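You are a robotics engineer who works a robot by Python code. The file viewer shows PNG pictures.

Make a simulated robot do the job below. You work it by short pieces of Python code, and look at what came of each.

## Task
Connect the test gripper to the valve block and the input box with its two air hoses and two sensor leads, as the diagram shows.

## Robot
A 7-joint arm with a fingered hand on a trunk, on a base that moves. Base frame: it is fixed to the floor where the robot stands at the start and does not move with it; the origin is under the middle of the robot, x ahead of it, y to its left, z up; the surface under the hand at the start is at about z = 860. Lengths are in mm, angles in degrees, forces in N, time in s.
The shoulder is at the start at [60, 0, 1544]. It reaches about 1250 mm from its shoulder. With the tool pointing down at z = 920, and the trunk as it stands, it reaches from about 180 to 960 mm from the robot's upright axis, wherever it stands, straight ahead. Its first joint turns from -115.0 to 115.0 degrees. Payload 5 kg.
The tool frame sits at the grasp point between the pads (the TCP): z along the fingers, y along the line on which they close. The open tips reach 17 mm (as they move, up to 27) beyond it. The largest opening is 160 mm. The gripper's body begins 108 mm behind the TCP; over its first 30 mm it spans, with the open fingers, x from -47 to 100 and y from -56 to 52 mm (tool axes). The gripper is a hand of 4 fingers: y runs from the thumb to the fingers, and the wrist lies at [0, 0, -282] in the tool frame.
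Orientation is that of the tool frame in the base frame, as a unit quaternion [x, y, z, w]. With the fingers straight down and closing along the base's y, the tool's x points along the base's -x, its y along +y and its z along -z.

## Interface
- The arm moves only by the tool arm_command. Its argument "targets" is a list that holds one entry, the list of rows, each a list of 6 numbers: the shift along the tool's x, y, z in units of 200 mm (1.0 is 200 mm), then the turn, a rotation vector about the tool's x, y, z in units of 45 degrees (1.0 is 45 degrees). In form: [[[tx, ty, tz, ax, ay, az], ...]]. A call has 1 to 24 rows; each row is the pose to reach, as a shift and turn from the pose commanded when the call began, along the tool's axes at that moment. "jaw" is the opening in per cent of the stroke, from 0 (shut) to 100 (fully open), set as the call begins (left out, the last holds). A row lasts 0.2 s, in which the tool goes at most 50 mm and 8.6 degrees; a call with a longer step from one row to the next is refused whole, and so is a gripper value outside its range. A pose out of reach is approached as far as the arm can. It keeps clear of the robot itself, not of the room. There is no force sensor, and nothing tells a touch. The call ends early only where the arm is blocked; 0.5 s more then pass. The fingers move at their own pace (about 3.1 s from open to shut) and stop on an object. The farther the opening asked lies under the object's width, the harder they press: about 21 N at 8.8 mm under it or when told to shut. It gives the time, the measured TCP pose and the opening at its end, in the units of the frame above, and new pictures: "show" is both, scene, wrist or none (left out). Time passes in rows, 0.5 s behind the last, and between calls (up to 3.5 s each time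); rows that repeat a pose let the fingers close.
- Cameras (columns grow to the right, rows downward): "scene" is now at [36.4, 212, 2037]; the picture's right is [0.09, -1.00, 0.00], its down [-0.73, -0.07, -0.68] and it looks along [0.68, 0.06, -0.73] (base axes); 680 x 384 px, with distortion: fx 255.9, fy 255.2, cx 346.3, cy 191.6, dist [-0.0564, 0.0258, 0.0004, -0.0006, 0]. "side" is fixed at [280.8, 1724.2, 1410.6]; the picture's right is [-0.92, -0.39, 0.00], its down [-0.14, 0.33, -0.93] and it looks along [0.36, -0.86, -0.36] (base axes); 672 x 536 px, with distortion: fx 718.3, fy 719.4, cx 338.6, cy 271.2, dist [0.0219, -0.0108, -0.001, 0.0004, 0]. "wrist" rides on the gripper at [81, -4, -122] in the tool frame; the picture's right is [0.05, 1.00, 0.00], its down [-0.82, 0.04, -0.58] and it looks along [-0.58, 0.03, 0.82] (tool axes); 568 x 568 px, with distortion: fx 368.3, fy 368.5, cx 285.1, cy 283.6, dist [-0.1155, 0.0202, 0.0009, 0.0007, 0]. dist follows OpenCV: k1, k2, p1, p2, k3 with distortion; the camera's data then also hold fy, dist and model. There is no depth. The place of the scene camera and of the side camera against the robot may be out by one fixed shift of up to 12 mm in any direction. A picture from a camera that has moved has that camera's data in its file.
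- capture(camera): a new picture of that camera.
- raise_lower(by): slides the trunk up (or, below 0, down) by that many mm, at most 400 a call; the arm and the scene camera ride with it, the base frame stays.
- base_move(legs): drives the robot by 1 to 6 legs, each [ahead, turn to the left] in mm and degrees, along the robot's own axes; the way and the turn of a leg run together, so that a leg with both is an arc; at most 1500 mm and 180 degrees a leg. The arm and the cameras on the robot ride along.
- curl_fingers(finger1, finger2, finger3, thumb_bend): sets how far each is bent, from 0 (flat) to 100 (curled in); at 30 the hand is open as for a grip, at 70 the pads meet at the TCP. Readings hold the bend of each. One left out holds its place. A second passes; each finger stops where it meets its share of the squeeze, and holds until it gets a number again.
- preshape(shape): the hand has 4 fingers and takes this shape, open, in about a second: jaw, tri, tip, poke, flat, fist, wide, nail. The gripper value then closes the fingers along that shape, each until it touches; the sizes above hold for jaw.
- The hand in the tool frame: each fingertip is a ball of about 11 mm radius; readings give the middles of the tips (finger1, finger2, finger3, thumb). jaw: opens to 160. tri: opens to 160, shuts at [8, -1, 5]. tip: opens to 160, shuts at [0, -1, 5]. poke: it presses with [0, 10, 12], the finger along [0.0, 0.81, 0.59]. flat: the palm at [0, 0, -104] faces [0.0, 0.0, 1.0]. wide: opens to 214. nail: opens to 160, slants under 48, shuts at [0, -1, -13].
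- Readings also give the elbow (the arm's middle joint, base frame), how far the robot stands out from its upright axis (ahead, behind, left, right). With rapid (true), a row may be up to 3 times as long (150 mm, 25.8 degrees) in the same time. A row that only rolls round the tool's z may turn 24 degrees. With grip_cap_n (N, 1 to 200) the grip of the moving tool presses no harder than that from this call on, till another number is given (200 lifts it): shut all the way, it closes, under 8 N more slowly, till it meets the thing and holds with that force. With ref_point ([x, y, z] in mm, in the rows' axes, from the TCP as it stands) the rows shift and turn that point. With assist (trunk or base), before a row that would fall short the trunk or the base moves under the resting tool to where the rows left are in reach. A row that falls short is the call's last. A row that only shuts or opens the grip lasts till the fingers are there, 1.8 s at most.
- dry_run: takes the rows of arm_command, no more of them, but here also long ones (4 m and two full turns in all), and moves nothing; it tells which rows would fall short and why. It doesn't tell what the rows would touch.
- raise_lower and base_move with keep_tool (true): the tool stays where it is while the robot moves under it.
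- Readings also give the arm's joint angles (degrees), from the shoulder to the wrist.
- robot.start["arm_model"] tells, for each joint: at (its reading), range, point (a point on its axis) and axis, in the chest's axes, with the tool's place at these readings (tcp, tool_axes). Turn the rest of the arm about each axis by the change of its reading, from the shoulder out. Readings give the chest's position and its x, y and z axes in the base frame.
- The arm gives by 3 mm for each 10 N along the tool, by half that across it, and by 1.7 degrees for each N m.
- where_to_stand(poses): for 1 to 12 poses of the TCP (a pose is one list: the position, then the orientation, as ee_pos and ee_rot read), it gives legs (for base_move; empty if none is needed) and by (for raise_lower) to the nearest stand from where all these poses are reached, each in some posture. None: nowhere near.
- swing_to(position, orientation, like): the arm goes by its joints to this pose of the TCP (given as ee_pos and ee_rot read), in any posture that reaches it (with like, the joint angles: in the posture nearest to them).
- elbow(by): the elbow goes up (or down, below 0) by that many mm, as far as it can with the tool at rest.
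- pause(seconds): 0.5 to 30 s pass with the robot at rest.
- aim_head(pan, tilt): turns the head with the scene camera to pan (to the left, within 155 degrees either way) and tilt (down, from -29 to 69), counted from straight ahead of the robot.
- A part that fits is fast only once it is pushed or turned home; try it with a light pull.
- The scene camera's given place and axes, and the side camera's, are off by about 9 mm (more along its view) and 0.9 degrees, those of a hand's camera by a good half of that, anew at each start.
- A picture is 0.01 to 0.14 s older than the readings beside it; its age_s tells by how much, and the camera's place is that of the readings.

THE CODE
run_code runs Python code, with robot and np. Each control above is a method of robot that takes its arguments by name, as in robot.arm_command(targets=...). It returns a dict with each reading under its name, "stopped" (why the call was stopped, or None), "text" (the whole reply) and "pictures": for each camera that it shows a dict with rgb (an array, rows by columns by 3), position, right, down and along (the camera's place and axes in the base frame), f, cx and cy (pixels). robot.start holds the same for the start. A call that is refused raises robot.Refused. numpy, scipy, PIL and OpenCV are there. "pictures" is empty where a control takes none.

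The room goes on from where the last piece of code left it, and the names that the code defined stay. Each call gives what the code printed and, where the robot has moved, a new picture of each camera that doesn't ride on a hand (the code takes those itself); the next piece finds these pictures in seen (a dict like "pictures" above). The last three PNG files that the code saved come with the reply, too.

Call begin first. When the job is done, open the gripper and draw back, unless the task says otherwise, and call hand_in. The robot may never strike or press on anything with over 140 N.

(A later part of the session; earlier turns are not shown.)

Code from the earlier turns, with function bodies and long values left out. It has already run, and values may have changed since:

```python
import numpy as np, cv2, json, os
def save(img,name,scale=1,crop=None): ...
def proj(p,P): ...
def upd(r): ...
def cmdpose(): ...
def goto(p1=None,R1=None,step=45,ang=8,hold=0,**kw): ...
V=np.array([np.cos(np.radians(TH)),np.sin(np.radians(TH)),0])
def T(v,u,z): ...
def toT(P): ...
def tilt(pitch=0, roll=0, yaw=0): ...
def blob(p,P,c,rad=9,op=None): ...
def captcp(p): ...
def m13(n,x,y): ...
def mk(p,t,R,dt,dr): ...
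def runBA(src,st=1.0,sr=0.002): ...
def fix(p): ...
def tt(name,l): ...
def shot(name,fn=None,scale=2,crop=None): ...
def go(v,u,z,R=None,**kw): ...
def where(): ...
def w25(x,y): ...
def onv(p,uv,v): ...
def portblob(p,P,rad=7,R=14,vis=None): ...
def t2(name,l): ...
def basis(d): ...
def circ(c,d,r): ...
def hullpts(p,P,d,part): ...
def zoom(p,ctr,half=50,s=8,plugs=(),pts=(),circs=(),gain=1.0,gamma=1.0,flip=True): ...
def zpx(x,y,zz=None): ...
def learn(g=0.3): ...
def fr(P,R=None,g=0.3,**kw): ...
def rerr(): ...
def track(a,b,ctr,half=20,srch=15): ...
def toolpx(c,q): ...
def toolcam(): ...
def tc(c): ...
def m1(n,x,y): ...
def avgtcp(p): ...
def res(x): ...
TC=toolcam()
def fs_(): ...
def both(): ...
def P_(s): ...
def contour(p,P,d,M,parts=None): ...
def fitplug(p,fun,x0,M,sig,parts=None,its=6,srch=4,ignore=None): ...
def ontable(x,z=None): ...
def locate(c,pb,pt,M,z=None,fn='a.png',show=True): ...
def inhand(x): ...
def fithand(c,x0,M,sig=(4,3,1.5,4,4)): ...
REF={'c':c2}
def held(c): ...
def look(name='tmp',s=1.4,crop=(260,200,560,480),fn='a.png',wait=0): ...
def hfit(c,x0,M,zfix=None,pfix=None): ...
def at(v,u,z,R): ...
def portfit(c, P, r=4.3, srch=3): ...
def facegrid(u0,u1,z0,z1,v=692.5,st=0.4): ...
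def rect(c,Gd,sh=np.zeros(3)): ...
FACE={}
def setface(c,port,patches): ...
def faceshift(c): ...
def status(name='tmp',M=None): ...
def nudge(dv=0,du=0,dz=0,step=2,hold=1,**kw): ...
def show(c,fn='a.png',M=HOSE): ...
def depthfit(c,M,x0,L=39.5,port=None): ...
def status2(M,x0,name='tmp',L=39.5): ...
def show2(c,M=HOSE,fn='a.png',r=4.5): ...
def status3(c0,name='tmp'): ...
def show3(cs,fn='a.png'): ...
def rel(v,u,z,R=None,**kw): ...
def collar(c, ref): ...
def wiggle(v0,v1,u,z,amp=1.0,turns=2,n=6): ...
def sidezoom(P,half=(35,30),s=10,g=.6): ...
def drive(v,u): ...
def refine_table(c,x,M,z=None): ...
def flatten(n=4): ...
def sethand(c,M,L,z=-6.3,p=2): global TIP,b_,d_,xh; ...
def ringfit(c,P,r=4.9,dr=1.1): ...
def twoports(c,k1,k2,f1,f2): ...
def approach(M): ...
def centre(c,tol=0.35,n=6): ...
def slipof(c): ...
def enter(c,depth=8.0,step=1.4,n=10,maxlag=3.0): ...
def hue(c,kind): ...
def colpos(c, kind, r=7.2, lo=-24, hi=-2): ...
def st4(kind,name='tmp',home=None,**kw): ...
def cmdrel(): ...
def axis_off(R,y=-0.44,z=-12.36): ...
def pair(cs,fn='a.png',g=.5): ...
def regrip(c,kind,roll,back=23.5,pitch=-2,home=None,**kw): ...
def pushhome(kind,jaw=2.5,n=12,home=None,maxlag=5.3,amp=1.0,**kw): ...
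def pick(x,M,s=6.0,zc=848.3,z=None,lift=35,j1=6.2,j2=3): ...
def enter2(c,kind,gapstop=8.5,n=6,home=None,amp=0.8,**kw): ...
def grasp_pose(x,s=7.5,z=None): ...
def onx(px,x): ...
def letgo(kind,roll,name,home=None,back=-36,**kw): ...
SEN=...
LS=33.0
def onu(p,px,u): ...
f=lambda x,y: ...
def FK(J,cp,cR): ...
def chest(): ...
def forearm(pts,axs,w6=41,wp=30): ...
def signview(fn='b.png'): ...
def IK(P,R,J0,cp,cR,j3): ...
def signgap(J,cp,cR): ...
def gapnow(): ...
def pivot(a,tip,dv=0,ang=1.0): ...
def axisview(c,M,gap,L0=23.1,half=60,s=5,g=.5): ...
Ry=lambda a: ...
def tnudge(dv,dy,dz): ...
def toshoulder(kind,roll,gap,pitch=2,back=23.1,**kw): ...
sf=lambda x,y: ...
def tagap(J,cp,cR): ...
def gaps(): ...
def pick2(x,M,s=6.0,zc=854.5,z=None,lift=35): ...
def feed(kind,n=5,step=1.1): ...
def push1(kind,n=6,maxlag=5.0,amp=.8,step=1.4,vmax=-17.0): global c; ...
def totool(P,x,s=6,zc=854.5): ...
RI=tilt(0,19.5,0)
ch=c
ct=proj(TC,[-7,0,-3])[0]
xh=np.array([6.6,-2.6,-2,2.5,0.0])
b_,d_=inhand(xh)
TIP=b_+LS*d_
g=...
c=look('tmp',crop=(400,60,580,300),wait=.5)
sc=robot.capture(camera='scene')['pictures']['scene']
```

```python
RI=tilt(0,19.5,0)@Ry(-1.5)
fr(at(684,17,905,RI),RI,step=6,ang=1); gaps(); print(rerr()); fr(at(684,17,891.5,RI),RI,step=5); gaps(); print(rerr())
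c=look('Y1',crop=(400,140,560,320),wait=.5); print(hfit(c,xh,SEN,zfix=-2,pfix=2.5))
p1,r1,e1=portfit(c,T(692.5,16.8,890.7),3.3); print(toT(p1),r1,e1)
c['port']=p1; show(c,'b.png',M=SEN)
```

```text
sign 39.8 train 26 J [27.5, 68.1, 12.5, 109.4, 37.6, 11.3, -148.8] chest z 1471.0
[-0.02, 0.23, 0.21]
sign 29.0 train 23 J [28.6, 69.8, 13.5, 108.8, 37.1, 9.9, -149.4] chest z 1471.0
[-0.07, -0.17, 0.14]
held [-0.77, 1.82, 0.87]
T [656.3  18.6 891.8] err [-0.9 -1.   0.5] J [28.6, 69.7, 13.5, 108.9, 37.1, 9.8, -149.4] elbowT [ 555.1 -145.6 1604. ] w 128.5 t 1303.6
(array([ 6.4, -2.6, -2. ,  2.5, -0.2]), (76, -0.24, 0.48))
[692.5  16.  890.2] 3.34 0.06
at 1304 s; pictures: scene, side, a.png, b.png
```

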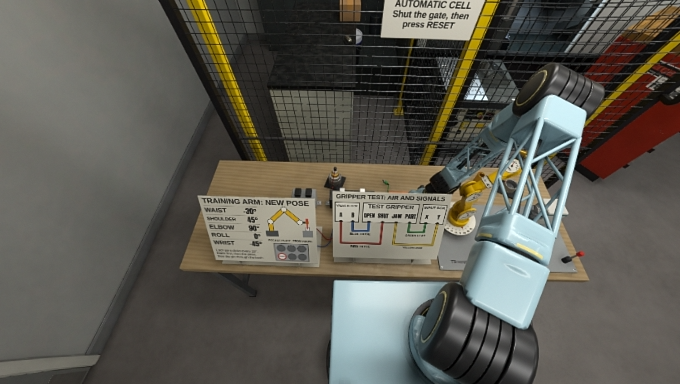

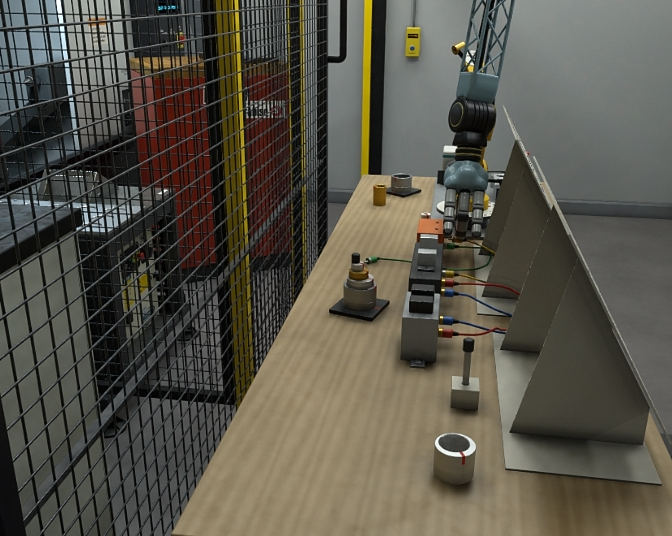

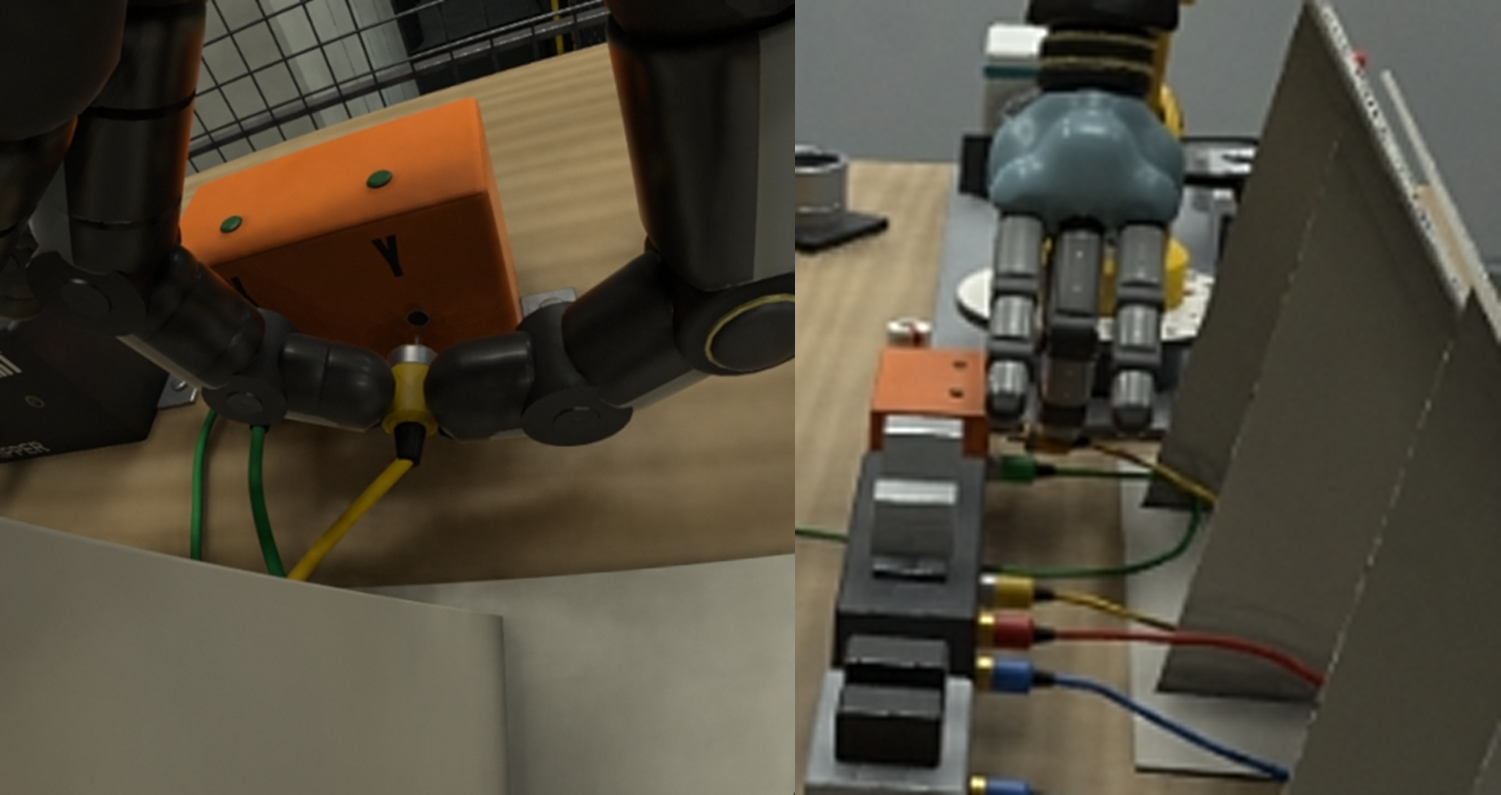

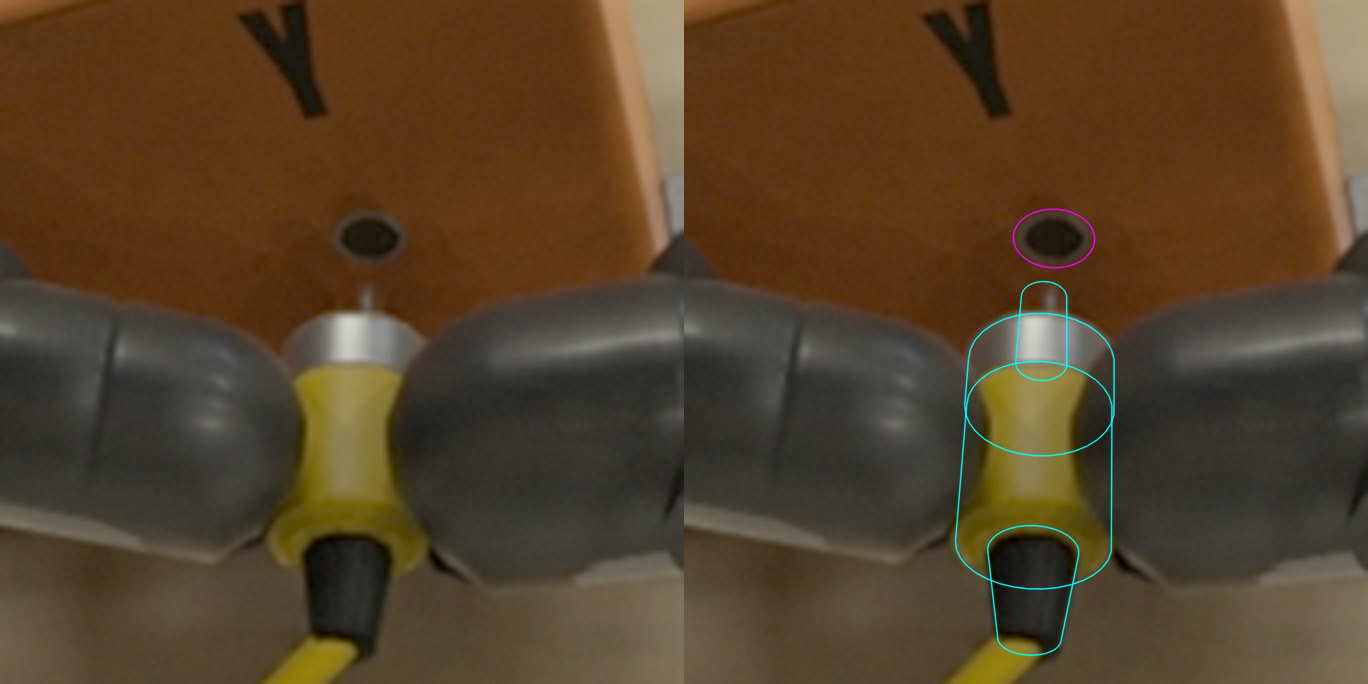

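```python
REF['c']=c
xh=np.array([6.6,-2.6,-2,2.3,-0.1]); b_,d_=inhand(xh); TIP=b_+LS*d_; print(TIP)
setface(c,p1,[(7,26,903,921),(-6,40,919,928)])
c=approach(SEN); c=centre(c,n=4); gaps(); show(c,M=SEN); save(sidezoom(FACE['port']+T(-20,50,30),half=(30,24),s=16),'b.png')
```

```text
[-26.4  -2.5  -0.7]
cmd tip [-8.9  0.7  1.6] | seen tip-port [-9.59, 0.31, 1.65] 0.12 | held [0.01, -0.03, 1.0] boot [0.05, 0.03, 1.0] [-0.07, -0.17, 0.14]
cmd tip [-4.3  0.4 -0. ] | seen tip-port [-4.76, 0.14, 0.07] 0.23 | held [0.03, -0.16, 1.0] boot [0.08, -0.02, 0.98] [-0.07, -0.17, 0.14]
cmd tip [-1.1  0.3 -0.1] | seen tip-port [-1.93, 0.35, -0.62] 0.2 | held [0.04, -0.17, 0.99] boot [0.12, 0.04, 0.96] [0.04, -0.18, 0.14]
cmd tip [-1.1  0.   0.4] | seen tip-port [-1.73, 0.1, 0.01] 0.21 | held [0.06, -0.13, 0.99] boot [0.16, -0.01, 0.97] [-0.08, -0.28, 0.12]
sign 34.8 train 25 J [27.8, 69.9, 13.0, 107.7, 36.9, 10.7, -148.7] chest z 1471.0
at 1306 s; pictures: scene, side, a.png, b.png
```

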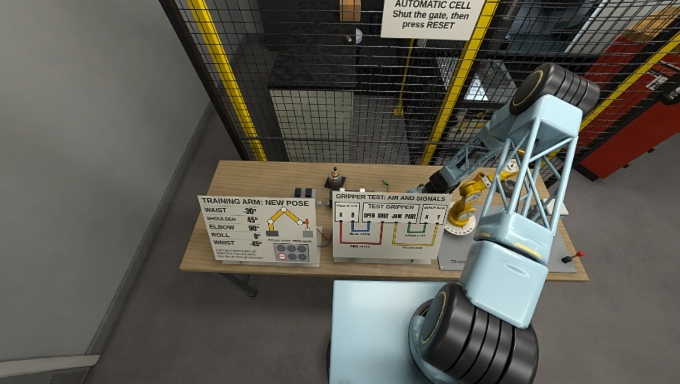

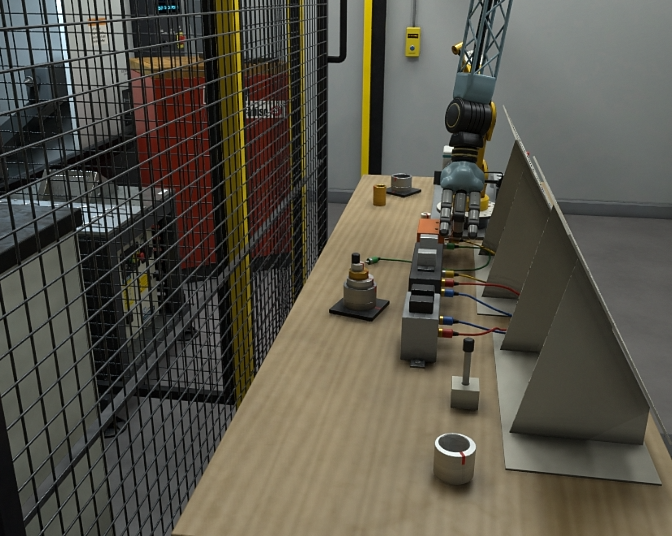

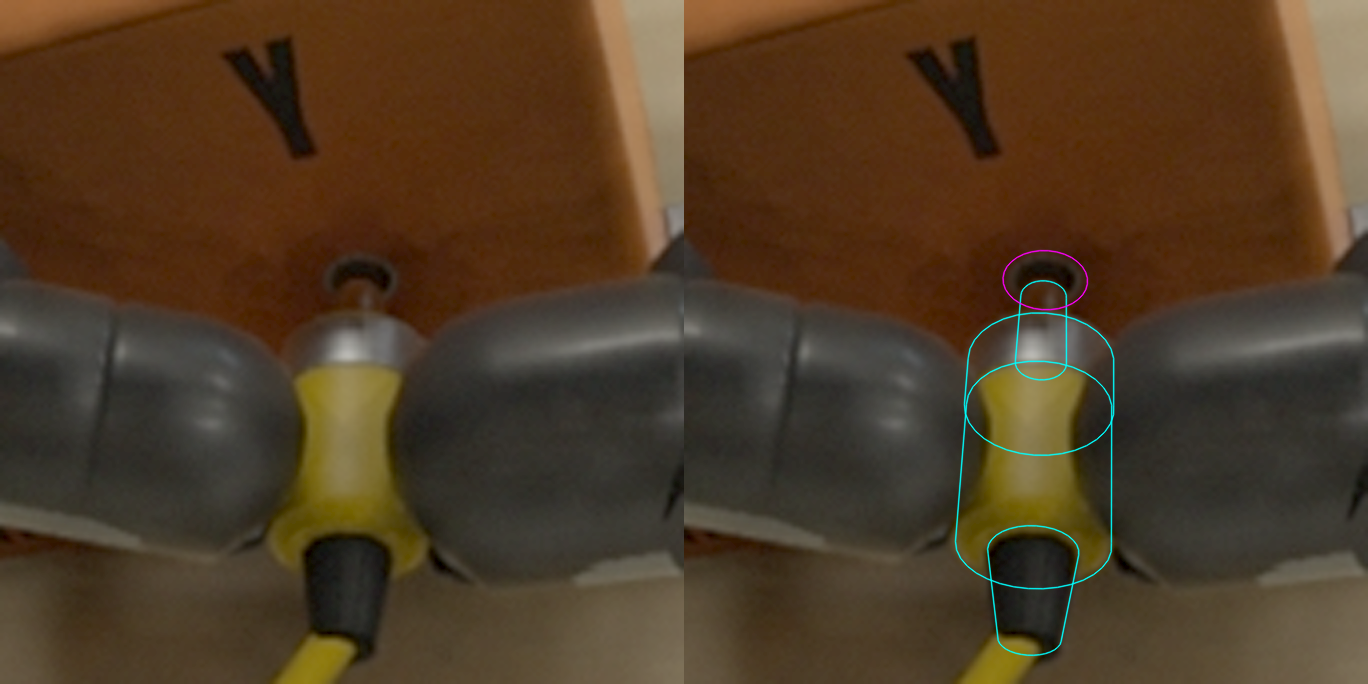

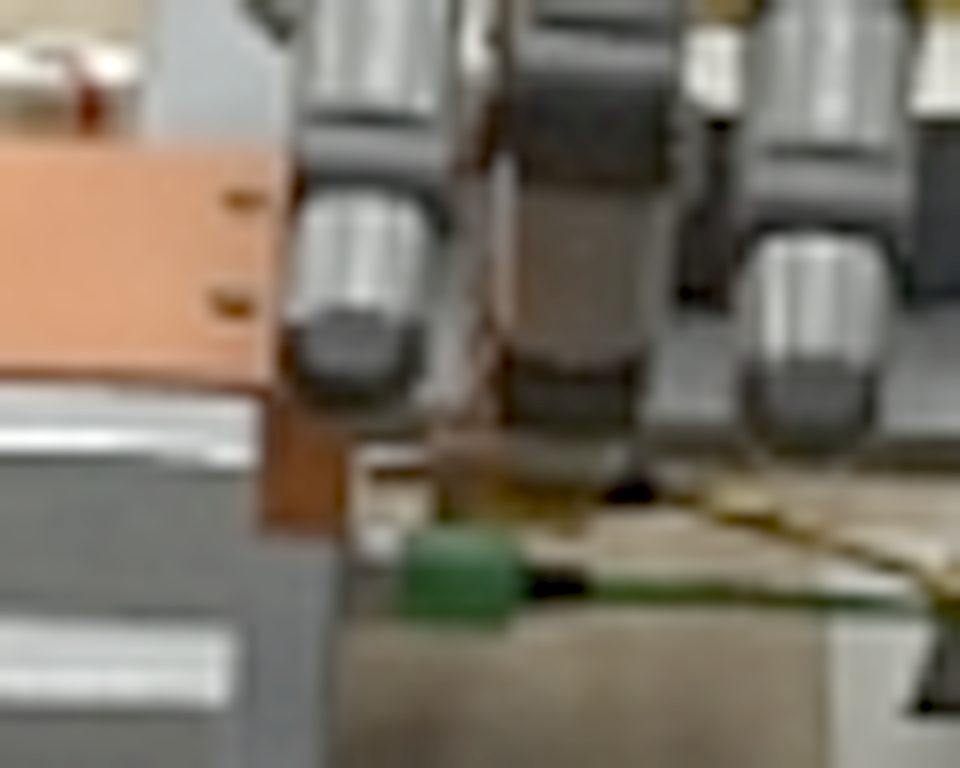

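```python
c=feed('yellow',5)
if abs(slipof(c)[1])<2: c=push1('yellow',5,maxlag=5.5,amp=.9,vmax=-15.5)
save(sidezoom(FACE['port']+T(-20,50,30),half=(30,24),s=16),'b.png'); gaps()
```

```text
cmd [-26.3   2.8  -0.1] seen [-27.1   2.8  -0.4] 0.22 lag 0.7 GAP 9.9 tips 11.7 -17.8 spare [4.0, 3.0]
  slip [0.11, -0.04, 0.99] [-0.08, -0.26, 0.01]
cmd [-25.2   2.8  -0.1] seen [-26.7   2.6  -0.2] 0.23 lag 1.5 GAP 9.2 tips 11.7 -17.8 spare [4.0, 3.0]
  slip [0.09, 0.01, 0.99] [-0.08, -0.28, 0.12]
cmd [-24.1   2.8  -0.1] seen [-25.4   2.7  -0.5] 0.23 lag 1.3 GAP 8.2 tips 11.7 -17.8 spare [4.0, 3.0]
  slip [0.01, -0.0, 0.99] [-0.08, -0.28, 0.12]
cmd [-23.    2.8  -0.1] seen [-24.7   2.8  -0.5] 0.21 lag 1.7 GAP 7.6 tips 11.7 -17.8 spare [4.0, 3.0]
  slip [0.09, -0.11, 0.99] [-0.08, -0.28, 0.12]
cmd [-21.9   2.8  -0.1] seen [-24.4   2.7  -0.2] 0.23 lag 2.5 GAP 7.0 tips 11.7 -17.8 spare [4.0, 3.0]
  slip [-0.04, -0.06, 1.0] [-0.07, -0.17, 0.14]
cmd [-20.5   2.8  -0.1] seen [-23.2   2.8   0. ] 0.27 lag 2.6 GAP 5.7 tips 11.7 -17.8 spare [4.0, 3.0]
  slip [-0.1, -0.83, 0.99] [0.08, 0.08, -0.04]
cmd [-19.1   2.8  -0.1] seen [-21.5   2.6   0.2] 0.29 lag 2.4 GAP 5.4 tips 11.7 -17.8 spare [4.0, 3.0]
  slip [0.77, -4.24, 0.98] [0.05, -0.12, -0.19]
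sign 39.5 train 26 J [26.7, 69.6, 12.0, 106.9, 38.4, 12.0, -149.0] chest z 1469.3
at 1314 s; pictures: scene, side, a.png, b.png
```

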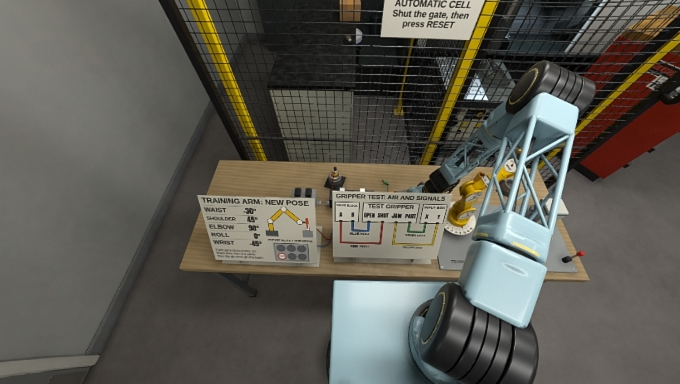

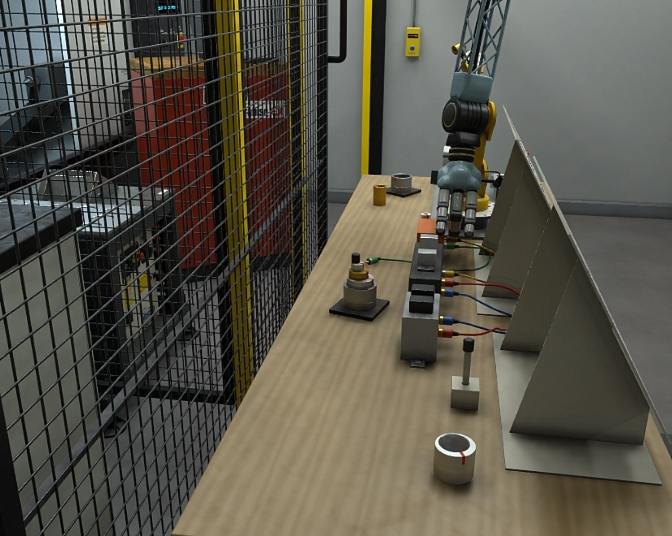

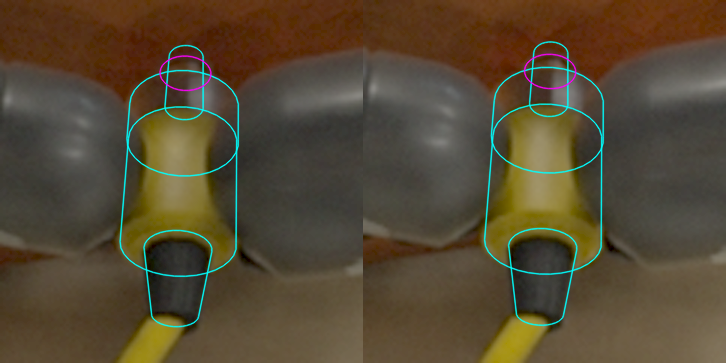

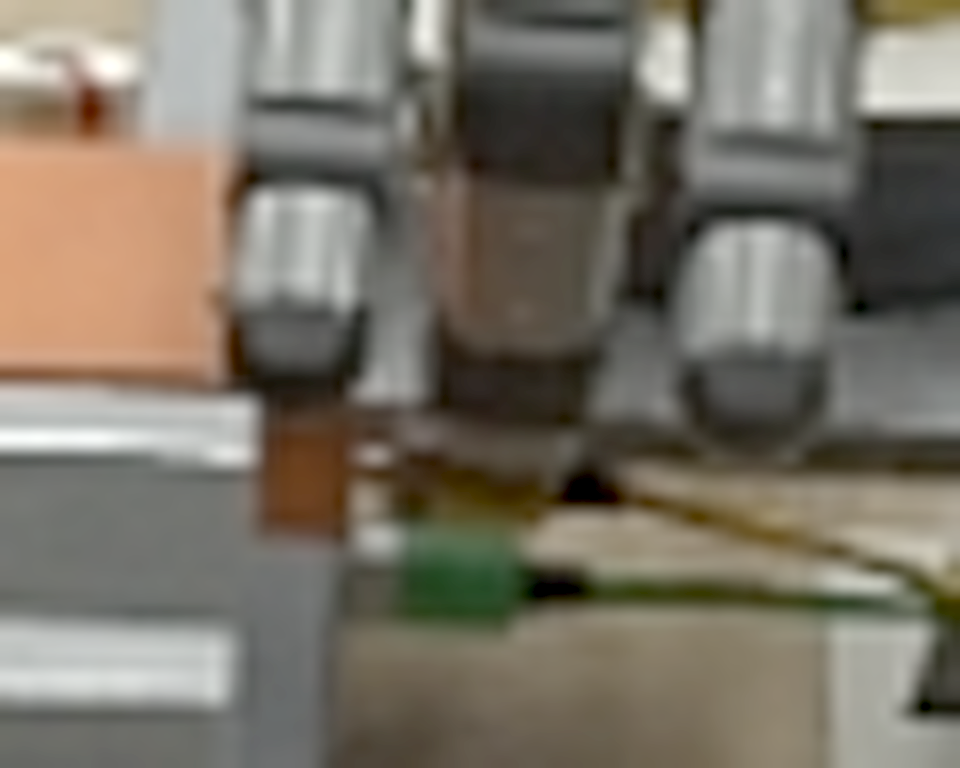

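```python
v,u,z=cmdrel(); rel(v-1.2,u,z,step=2,hold=1)
goto(cmdpose()[0]+V*.2,jaw=0,grip_cap_n=200,hold=2); fs_(); upd(robot.curl_fingers(finger1=0,finger3=0)); upd(robot.pause(seconds=1)); fs_()
c=st4('yellow'); REF['c']=c
c=push1('yellow',4,maxlag=5.3,amp=.9,vmax=-15.5)
save(sidezoom(FACE['port']+T(-20,50,30),half=(30,24),s=16),'b.png')
```

```text
nail 3.0 [18.0, 73.0, 18.0, 59.0] [[30.5, 106.2, -2.5], [-0.3, 11.7, -11.5], [-30.4, 106.2, -1.8], [-0.3, -17.8, -12.9]]
fingers 131.3 [1.0, 73.0, 2.0, 59.0] [[30.1, 126.4, -16.5], [-0.3, 11.7, -11.5], [-31.1, 123.8, -15.5], [-0.3, -17.8, -12.9]]
cmd [-20.1   2.8  -0.1] seen [-21.5   2.5   0.3] 0.31 lag 1.4 GAP 5.6 tips 11.7 -17.8 spare [1.0, 2.0]
cmd [-18.7   2.8  -0.1] seen [-21.5   2.3   0.3] 0.31 lag 2.8 GAP 5.6 tips 11.7 -17.1 spare [1.0, 2.0]
  slip [0.26, -0.27, 0.99] [0.05, -0.14, -0.08]
cmd [-17.3   2.8  -0.1] seen [-21.5   2.1   0.5] 0.32 lag 4.1 GAP 5.5 tips 11.7 -17.1 spare [1.0, 2.0]
  slip [0.24, -0.63, 0.99] [0.05, -0.16, 0.03]
cmd [-15.9   2.8  -0.1] seen [-19.3   2.4   0.3] 0.42 lag 3.4 GAP 5.7 tips 11.7 -17.1 spare [1.0, 2.0]
  slip [0.2, -4.82, 0.97] [0.06, -0.03, -0.06]
at 1326 s; pictures: scene, side, a.png, b.png
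```

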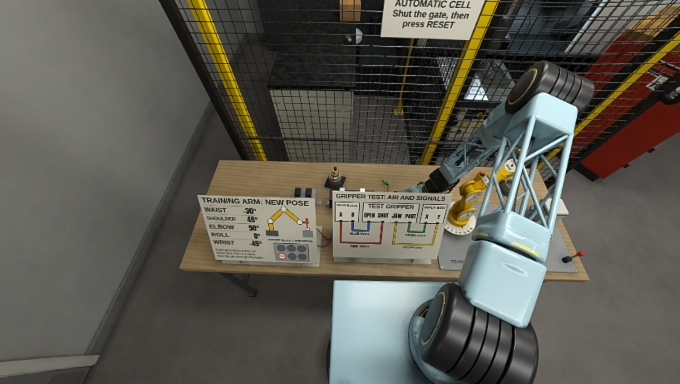

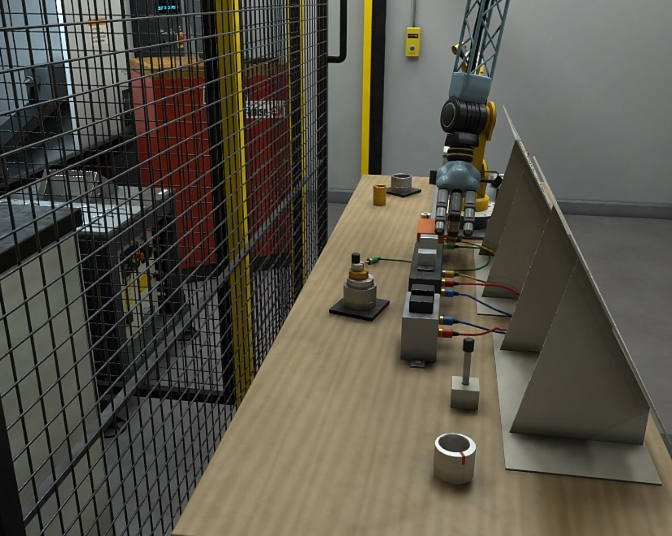

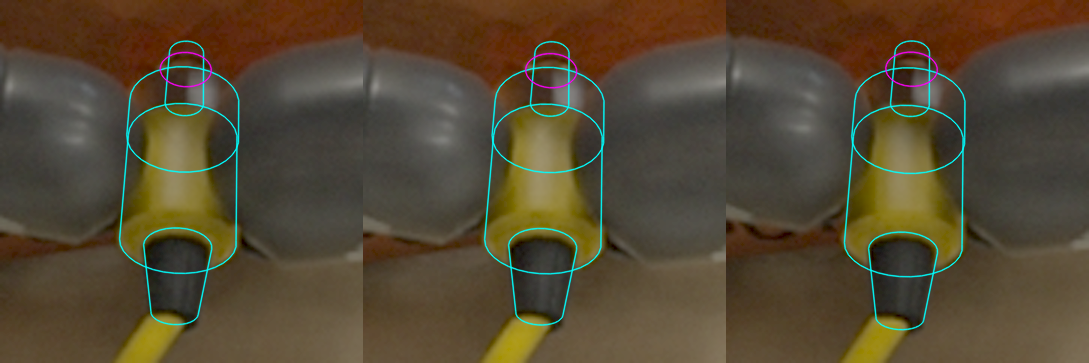

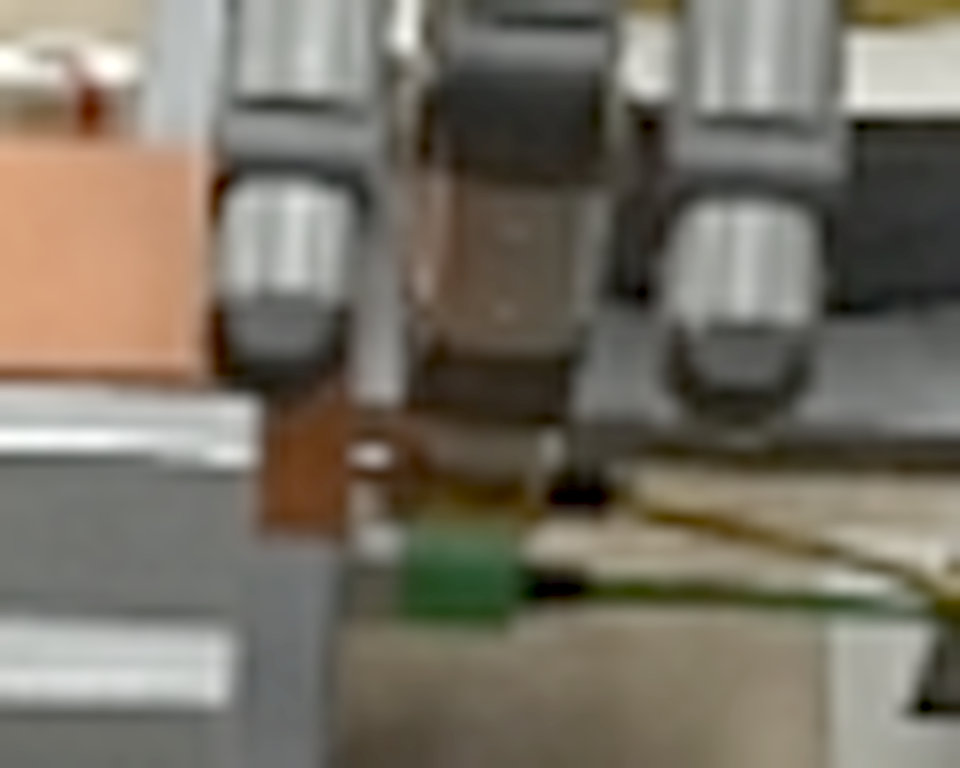

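```python
v,u,z=cmdrel(); rel(-17.8,u,z,step=2,hold=1)
pivot(3.0,np.array([-20,-2.5,-1.0]),0.0); tnudge(0,0,-0.5); c=st4('yellow'); REF['c']=c; s0=sidezoom(FACE['port']+T(-20,50,30),half=(30,24),s=12)
c=push1('yellow',2,maxlag=4.0,amp=.9,step=1.0,vmax=-16.0)
save(np.hstack([s0,sidezoom(FACE['port']+T(-20,50,30),half=(30,24),s=12)]),'b.png')
```

```text
cmd [-17.9   2.3   1.4] seen [-19.9   1.5   2.2] 0.42 lag 2.1 GAP 4.6 tips 11.7 -17.1 spare [1.0, 2.0]
cmd [-16.9   2.3   1.4] seen [-19.9   1.3   2.7] 0.43 lag 3.0 GAP 4.0 tips 11.7 -17.1 spare [1.0, 2.0]
  slip [0.09, -0.07, 1.0] [0.05, -0.22, -0.03]
cmd [-15.9   2.3   1.4] seen [-19.3   1.3   2.4] 0.42 lag 3.4 GAP 4.1 tips 11.7 -17.1 spare [1.0, 2.0]
  slip [0.14, -0.09, 1.0] [0.05, -0.24, 0.08]
at 1334 s; pictures: scene, side, a.png, b.png
```

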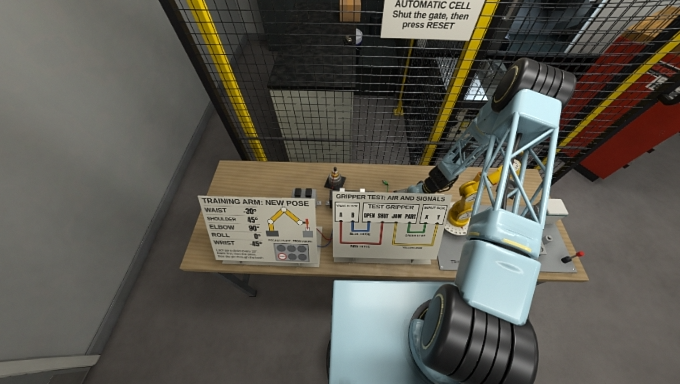

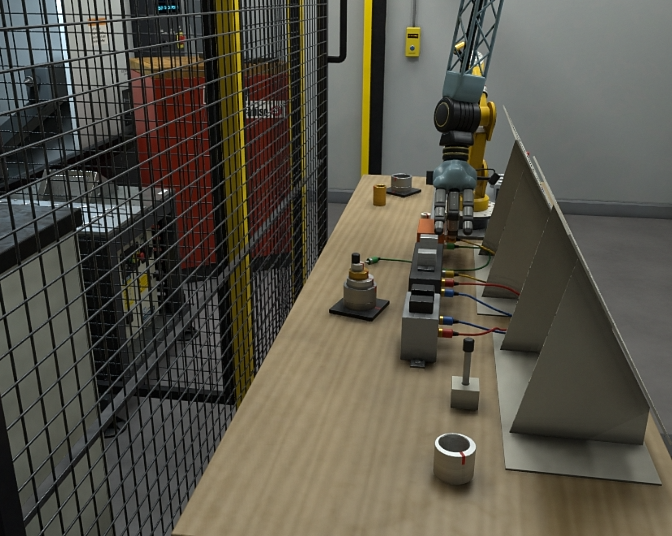

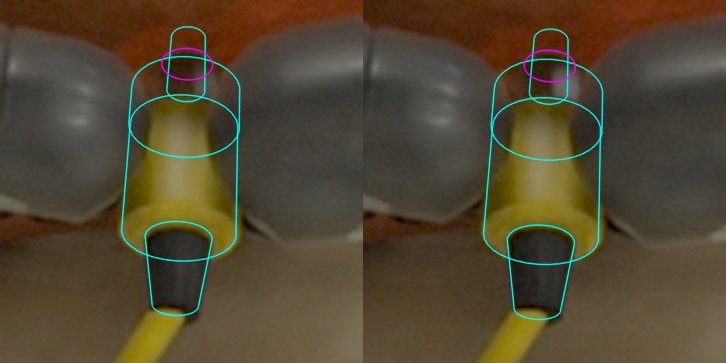

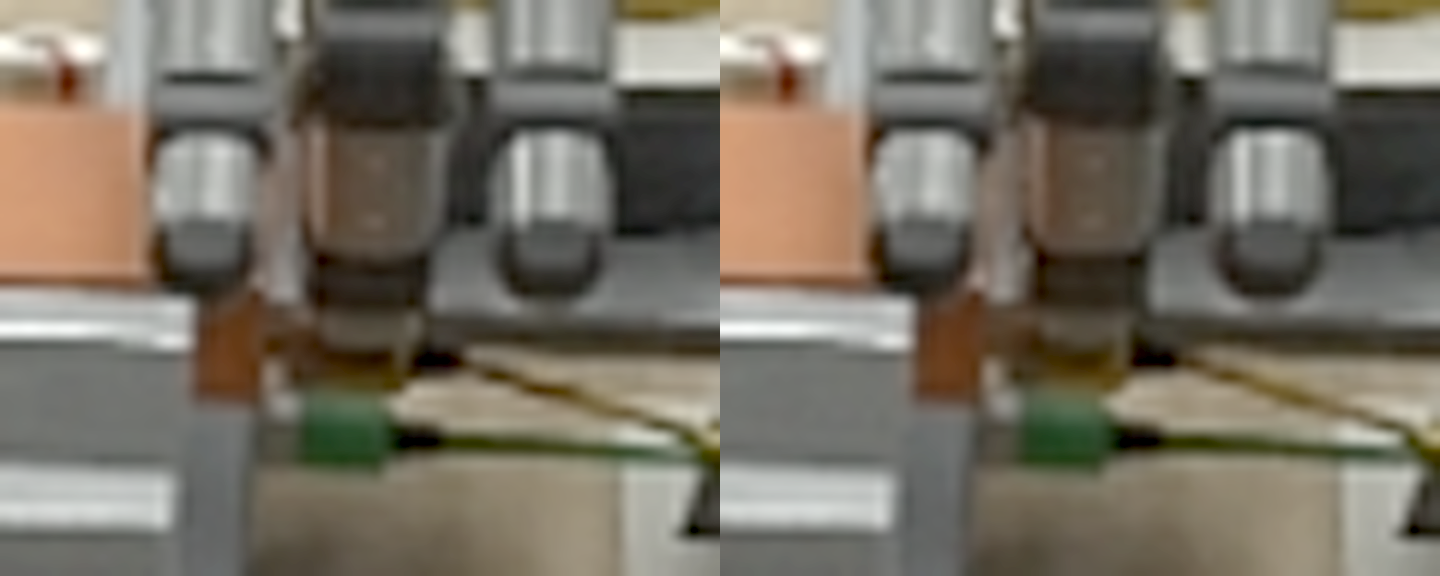

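```python
tnudge(0,0.3,0.3)
c=push1('yellow',4,maxlag=5.4,amp=1.0,step=1.0,vmax=-15.6)
save(sidezoom(FACE['port']+T(-20,50,30),half=(30,24),s=14),'b.png')
```

```text
cmd [-14.9   2.7   1.2] seen [-19.4   1.5   2.5] 0.42 lag 4.5 GAP 4.2 tips 11.7 -17.1 spare [1.0, 2.0]
  slip [-0.02, -0.51, 0.99] [0.05, -0.2, -0.15]
cmd [-13.9   2.7   1.2] seen [-19.    1.6   2.4] 0.41 lag 5.1 GAP 3.9 tips 11.7 -17.1 spare [1.0, 2.0]
  slip [0.11, -1.22, 0.99] [0.19, 0.01, -0.11]
cmd [-13.3   2.7   1.2] seen [-18.9   1.4   2.8] 0.42 lag 5.6 GAP 3.5 tips 11.7 -17.1 spare [1.0, 2.0]
  slip [0.1, -1.4, 0.99] [0.09, 0.13, -0.09]
cmd [-13.2   2.7   1.2] seen [-18.    1.6   2.5] 0.42 lag 4.8 GAP 3.1 tips 11.7 -17.1 spare [1.0, 2.0]
  slip [-0.1, -1.84, 0.99] [0.19, 0.01, -0.11]
at 1346 s; pictures: scene, side, a.png, b.png
```

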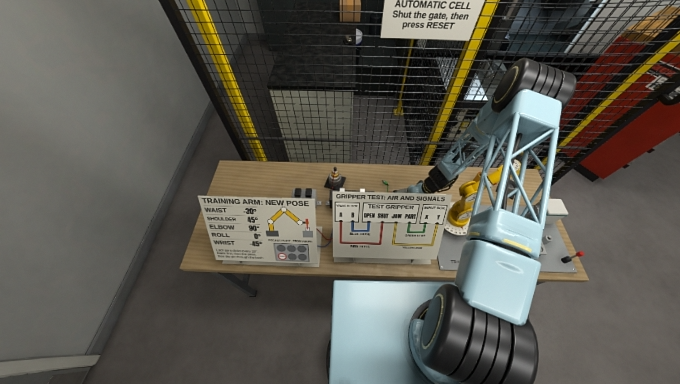

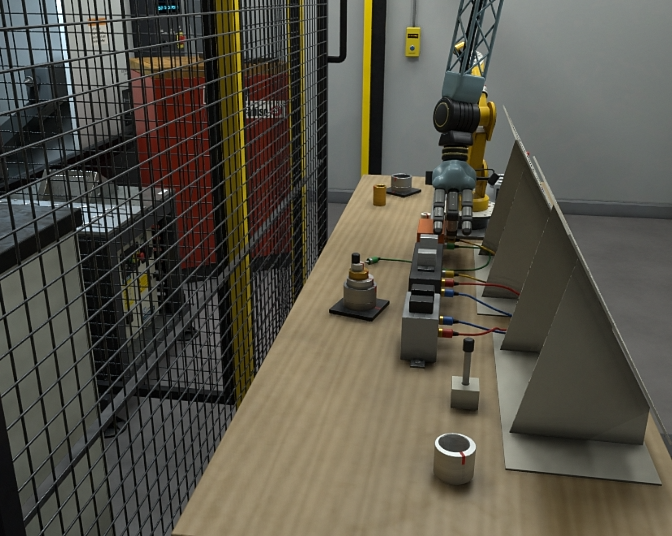

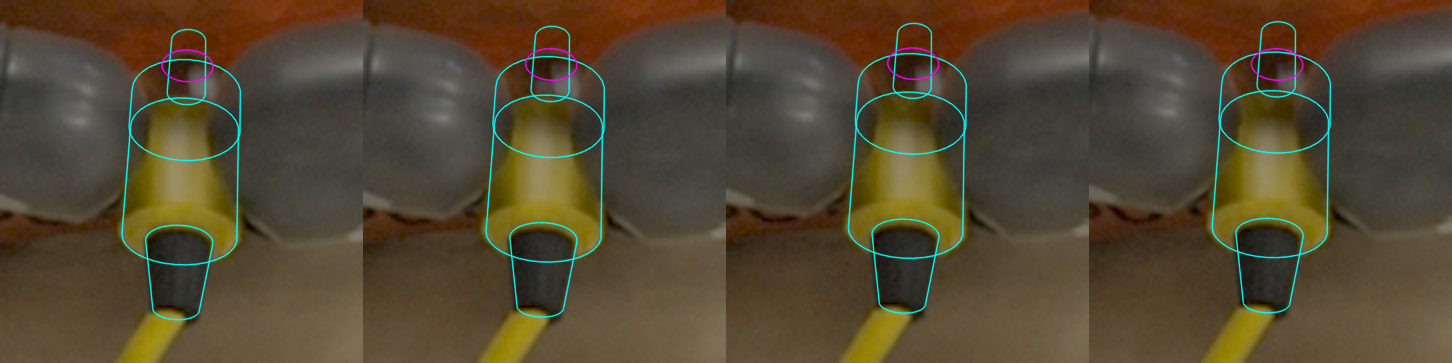

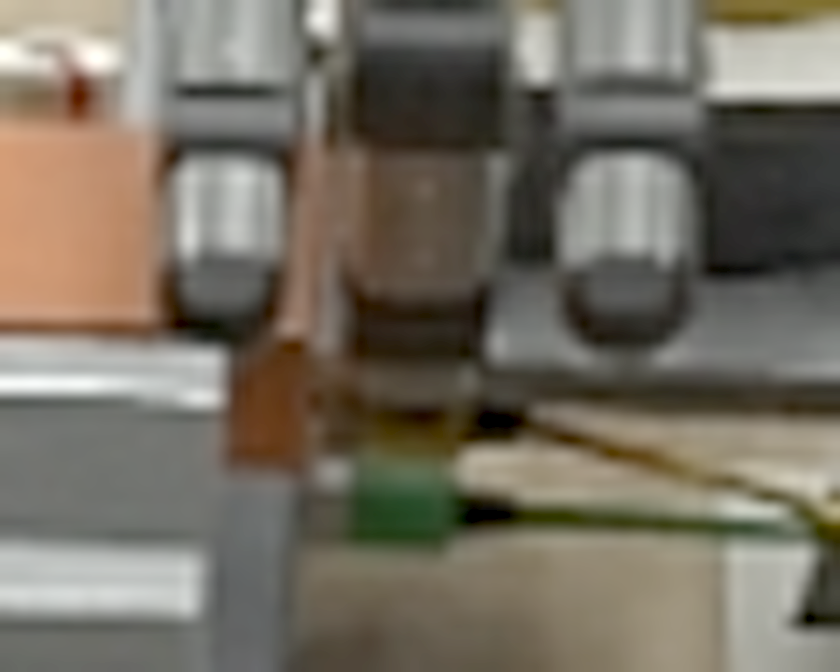

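```python
REF['c']=c
c=push1('yellow',4,maxlag=5.4,amp=1.0,step=1.2,vmax=-14.3)
save(sidezoom(FACE['port']+T(-20,50,30),half=(30,24),s=14),'b.png')
```

```text
cmd [-12.3   2.7   1.2] seen [-17.3   1.5   2.7] 0.43 lag 5.0 GAP 2.1 tips 11.7 -17.1 spare [1.0, 2.0]
  slip [-0.04, -0.28, 0.99] [0.19, 0.01, -0.11]
cmd [-11.6   2.7   1.2] seen [-17.    1.6   2.6] 0.44 lag 5.4 GAP 2.0 tips 11.7 -17.1 spare [1.0, 2.0]
  slip [0.05, -0.48, 0.98] [0.19, 0.03, -0.22]
cmd [-11.3   2.7   1.2] seen [-16.1   1.6   2.6] 0.46 lag 4.8 GAP 0.8 tips 11.7 -17.1 spare [1.0, 2.0]
  slip [-0.15, -0.91, 0.98] [0.19, 0.03, -0.22]
cmd [-10.4   2.7   1.2] seen [-15.9   1.6   2.8] 0.46 lag 5.5 GAP 0.6 tips 11.7 -17.1 spare [1.0, 2.0]
  slip [-0.16, -0.94, 0.97] [0.09, 0.13, -0.09]
at 1358 s; pictures: scene, side, a.png, b.png
```

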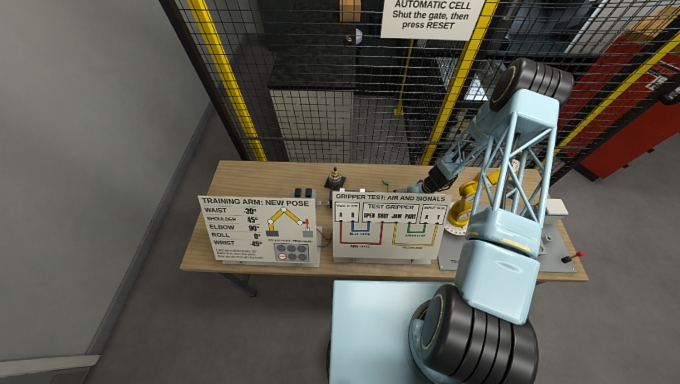

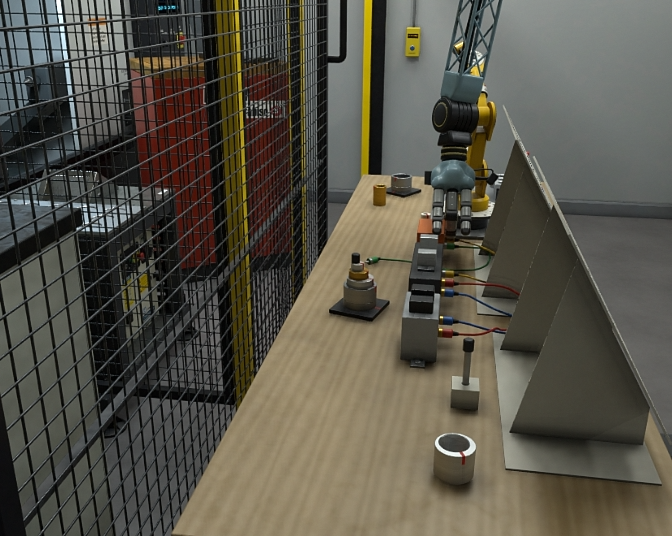

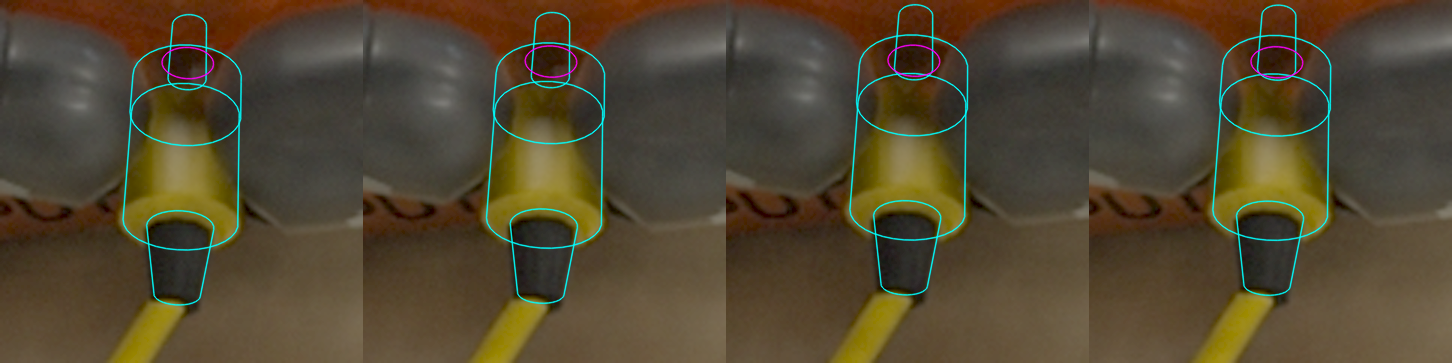

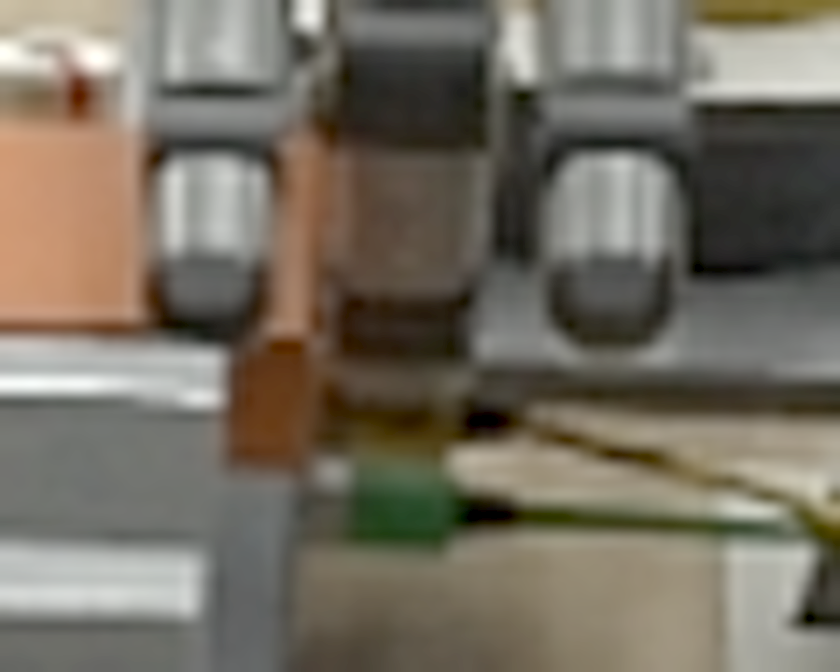

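```python
tnudge(0,0,0.7); REF['c']=c
c=push1('yellow',3,maxlag=5.8,amp=1.0,step=1.0,vmax=-14.0)
save(sidezoom(FACE['port']+T(-20,50,30),half=(30,24),s=14),'b.png')
```

```text
cmd [-9.8  2.9  0.5] seen [-15.5   1.7   2.4] 0.45 lag 5.7 GAP 0.4 tips 11.7 -17.1 spare [1.0, 2.0]
  slip [0.0, -0.13, 0.99] [0.09, 0.13, -0.09]
cmd [-9.4  2.9  0.5] seen [-16.1   1.4   2.9] 0.46 lag 6.6 GAP 16.6 tips 11.7 -17.1 spare [1.0, 2.0]
  slip [0.02, -0.2, 0.99] [0.09, 0.13, -0.09]
cmd [-10.    2.9   0.5] seen [-15.8   1.4   2.8] 0.46 lag 5.8 GAP 16.5 tips 11.7 -17.1 spare [1.0, 2.0]
  slip [0.22, -0.3, 0.99] [0.09, 0.11, 0.02]
at 1367 s; pictures: scene, side, a.png, b.png
```

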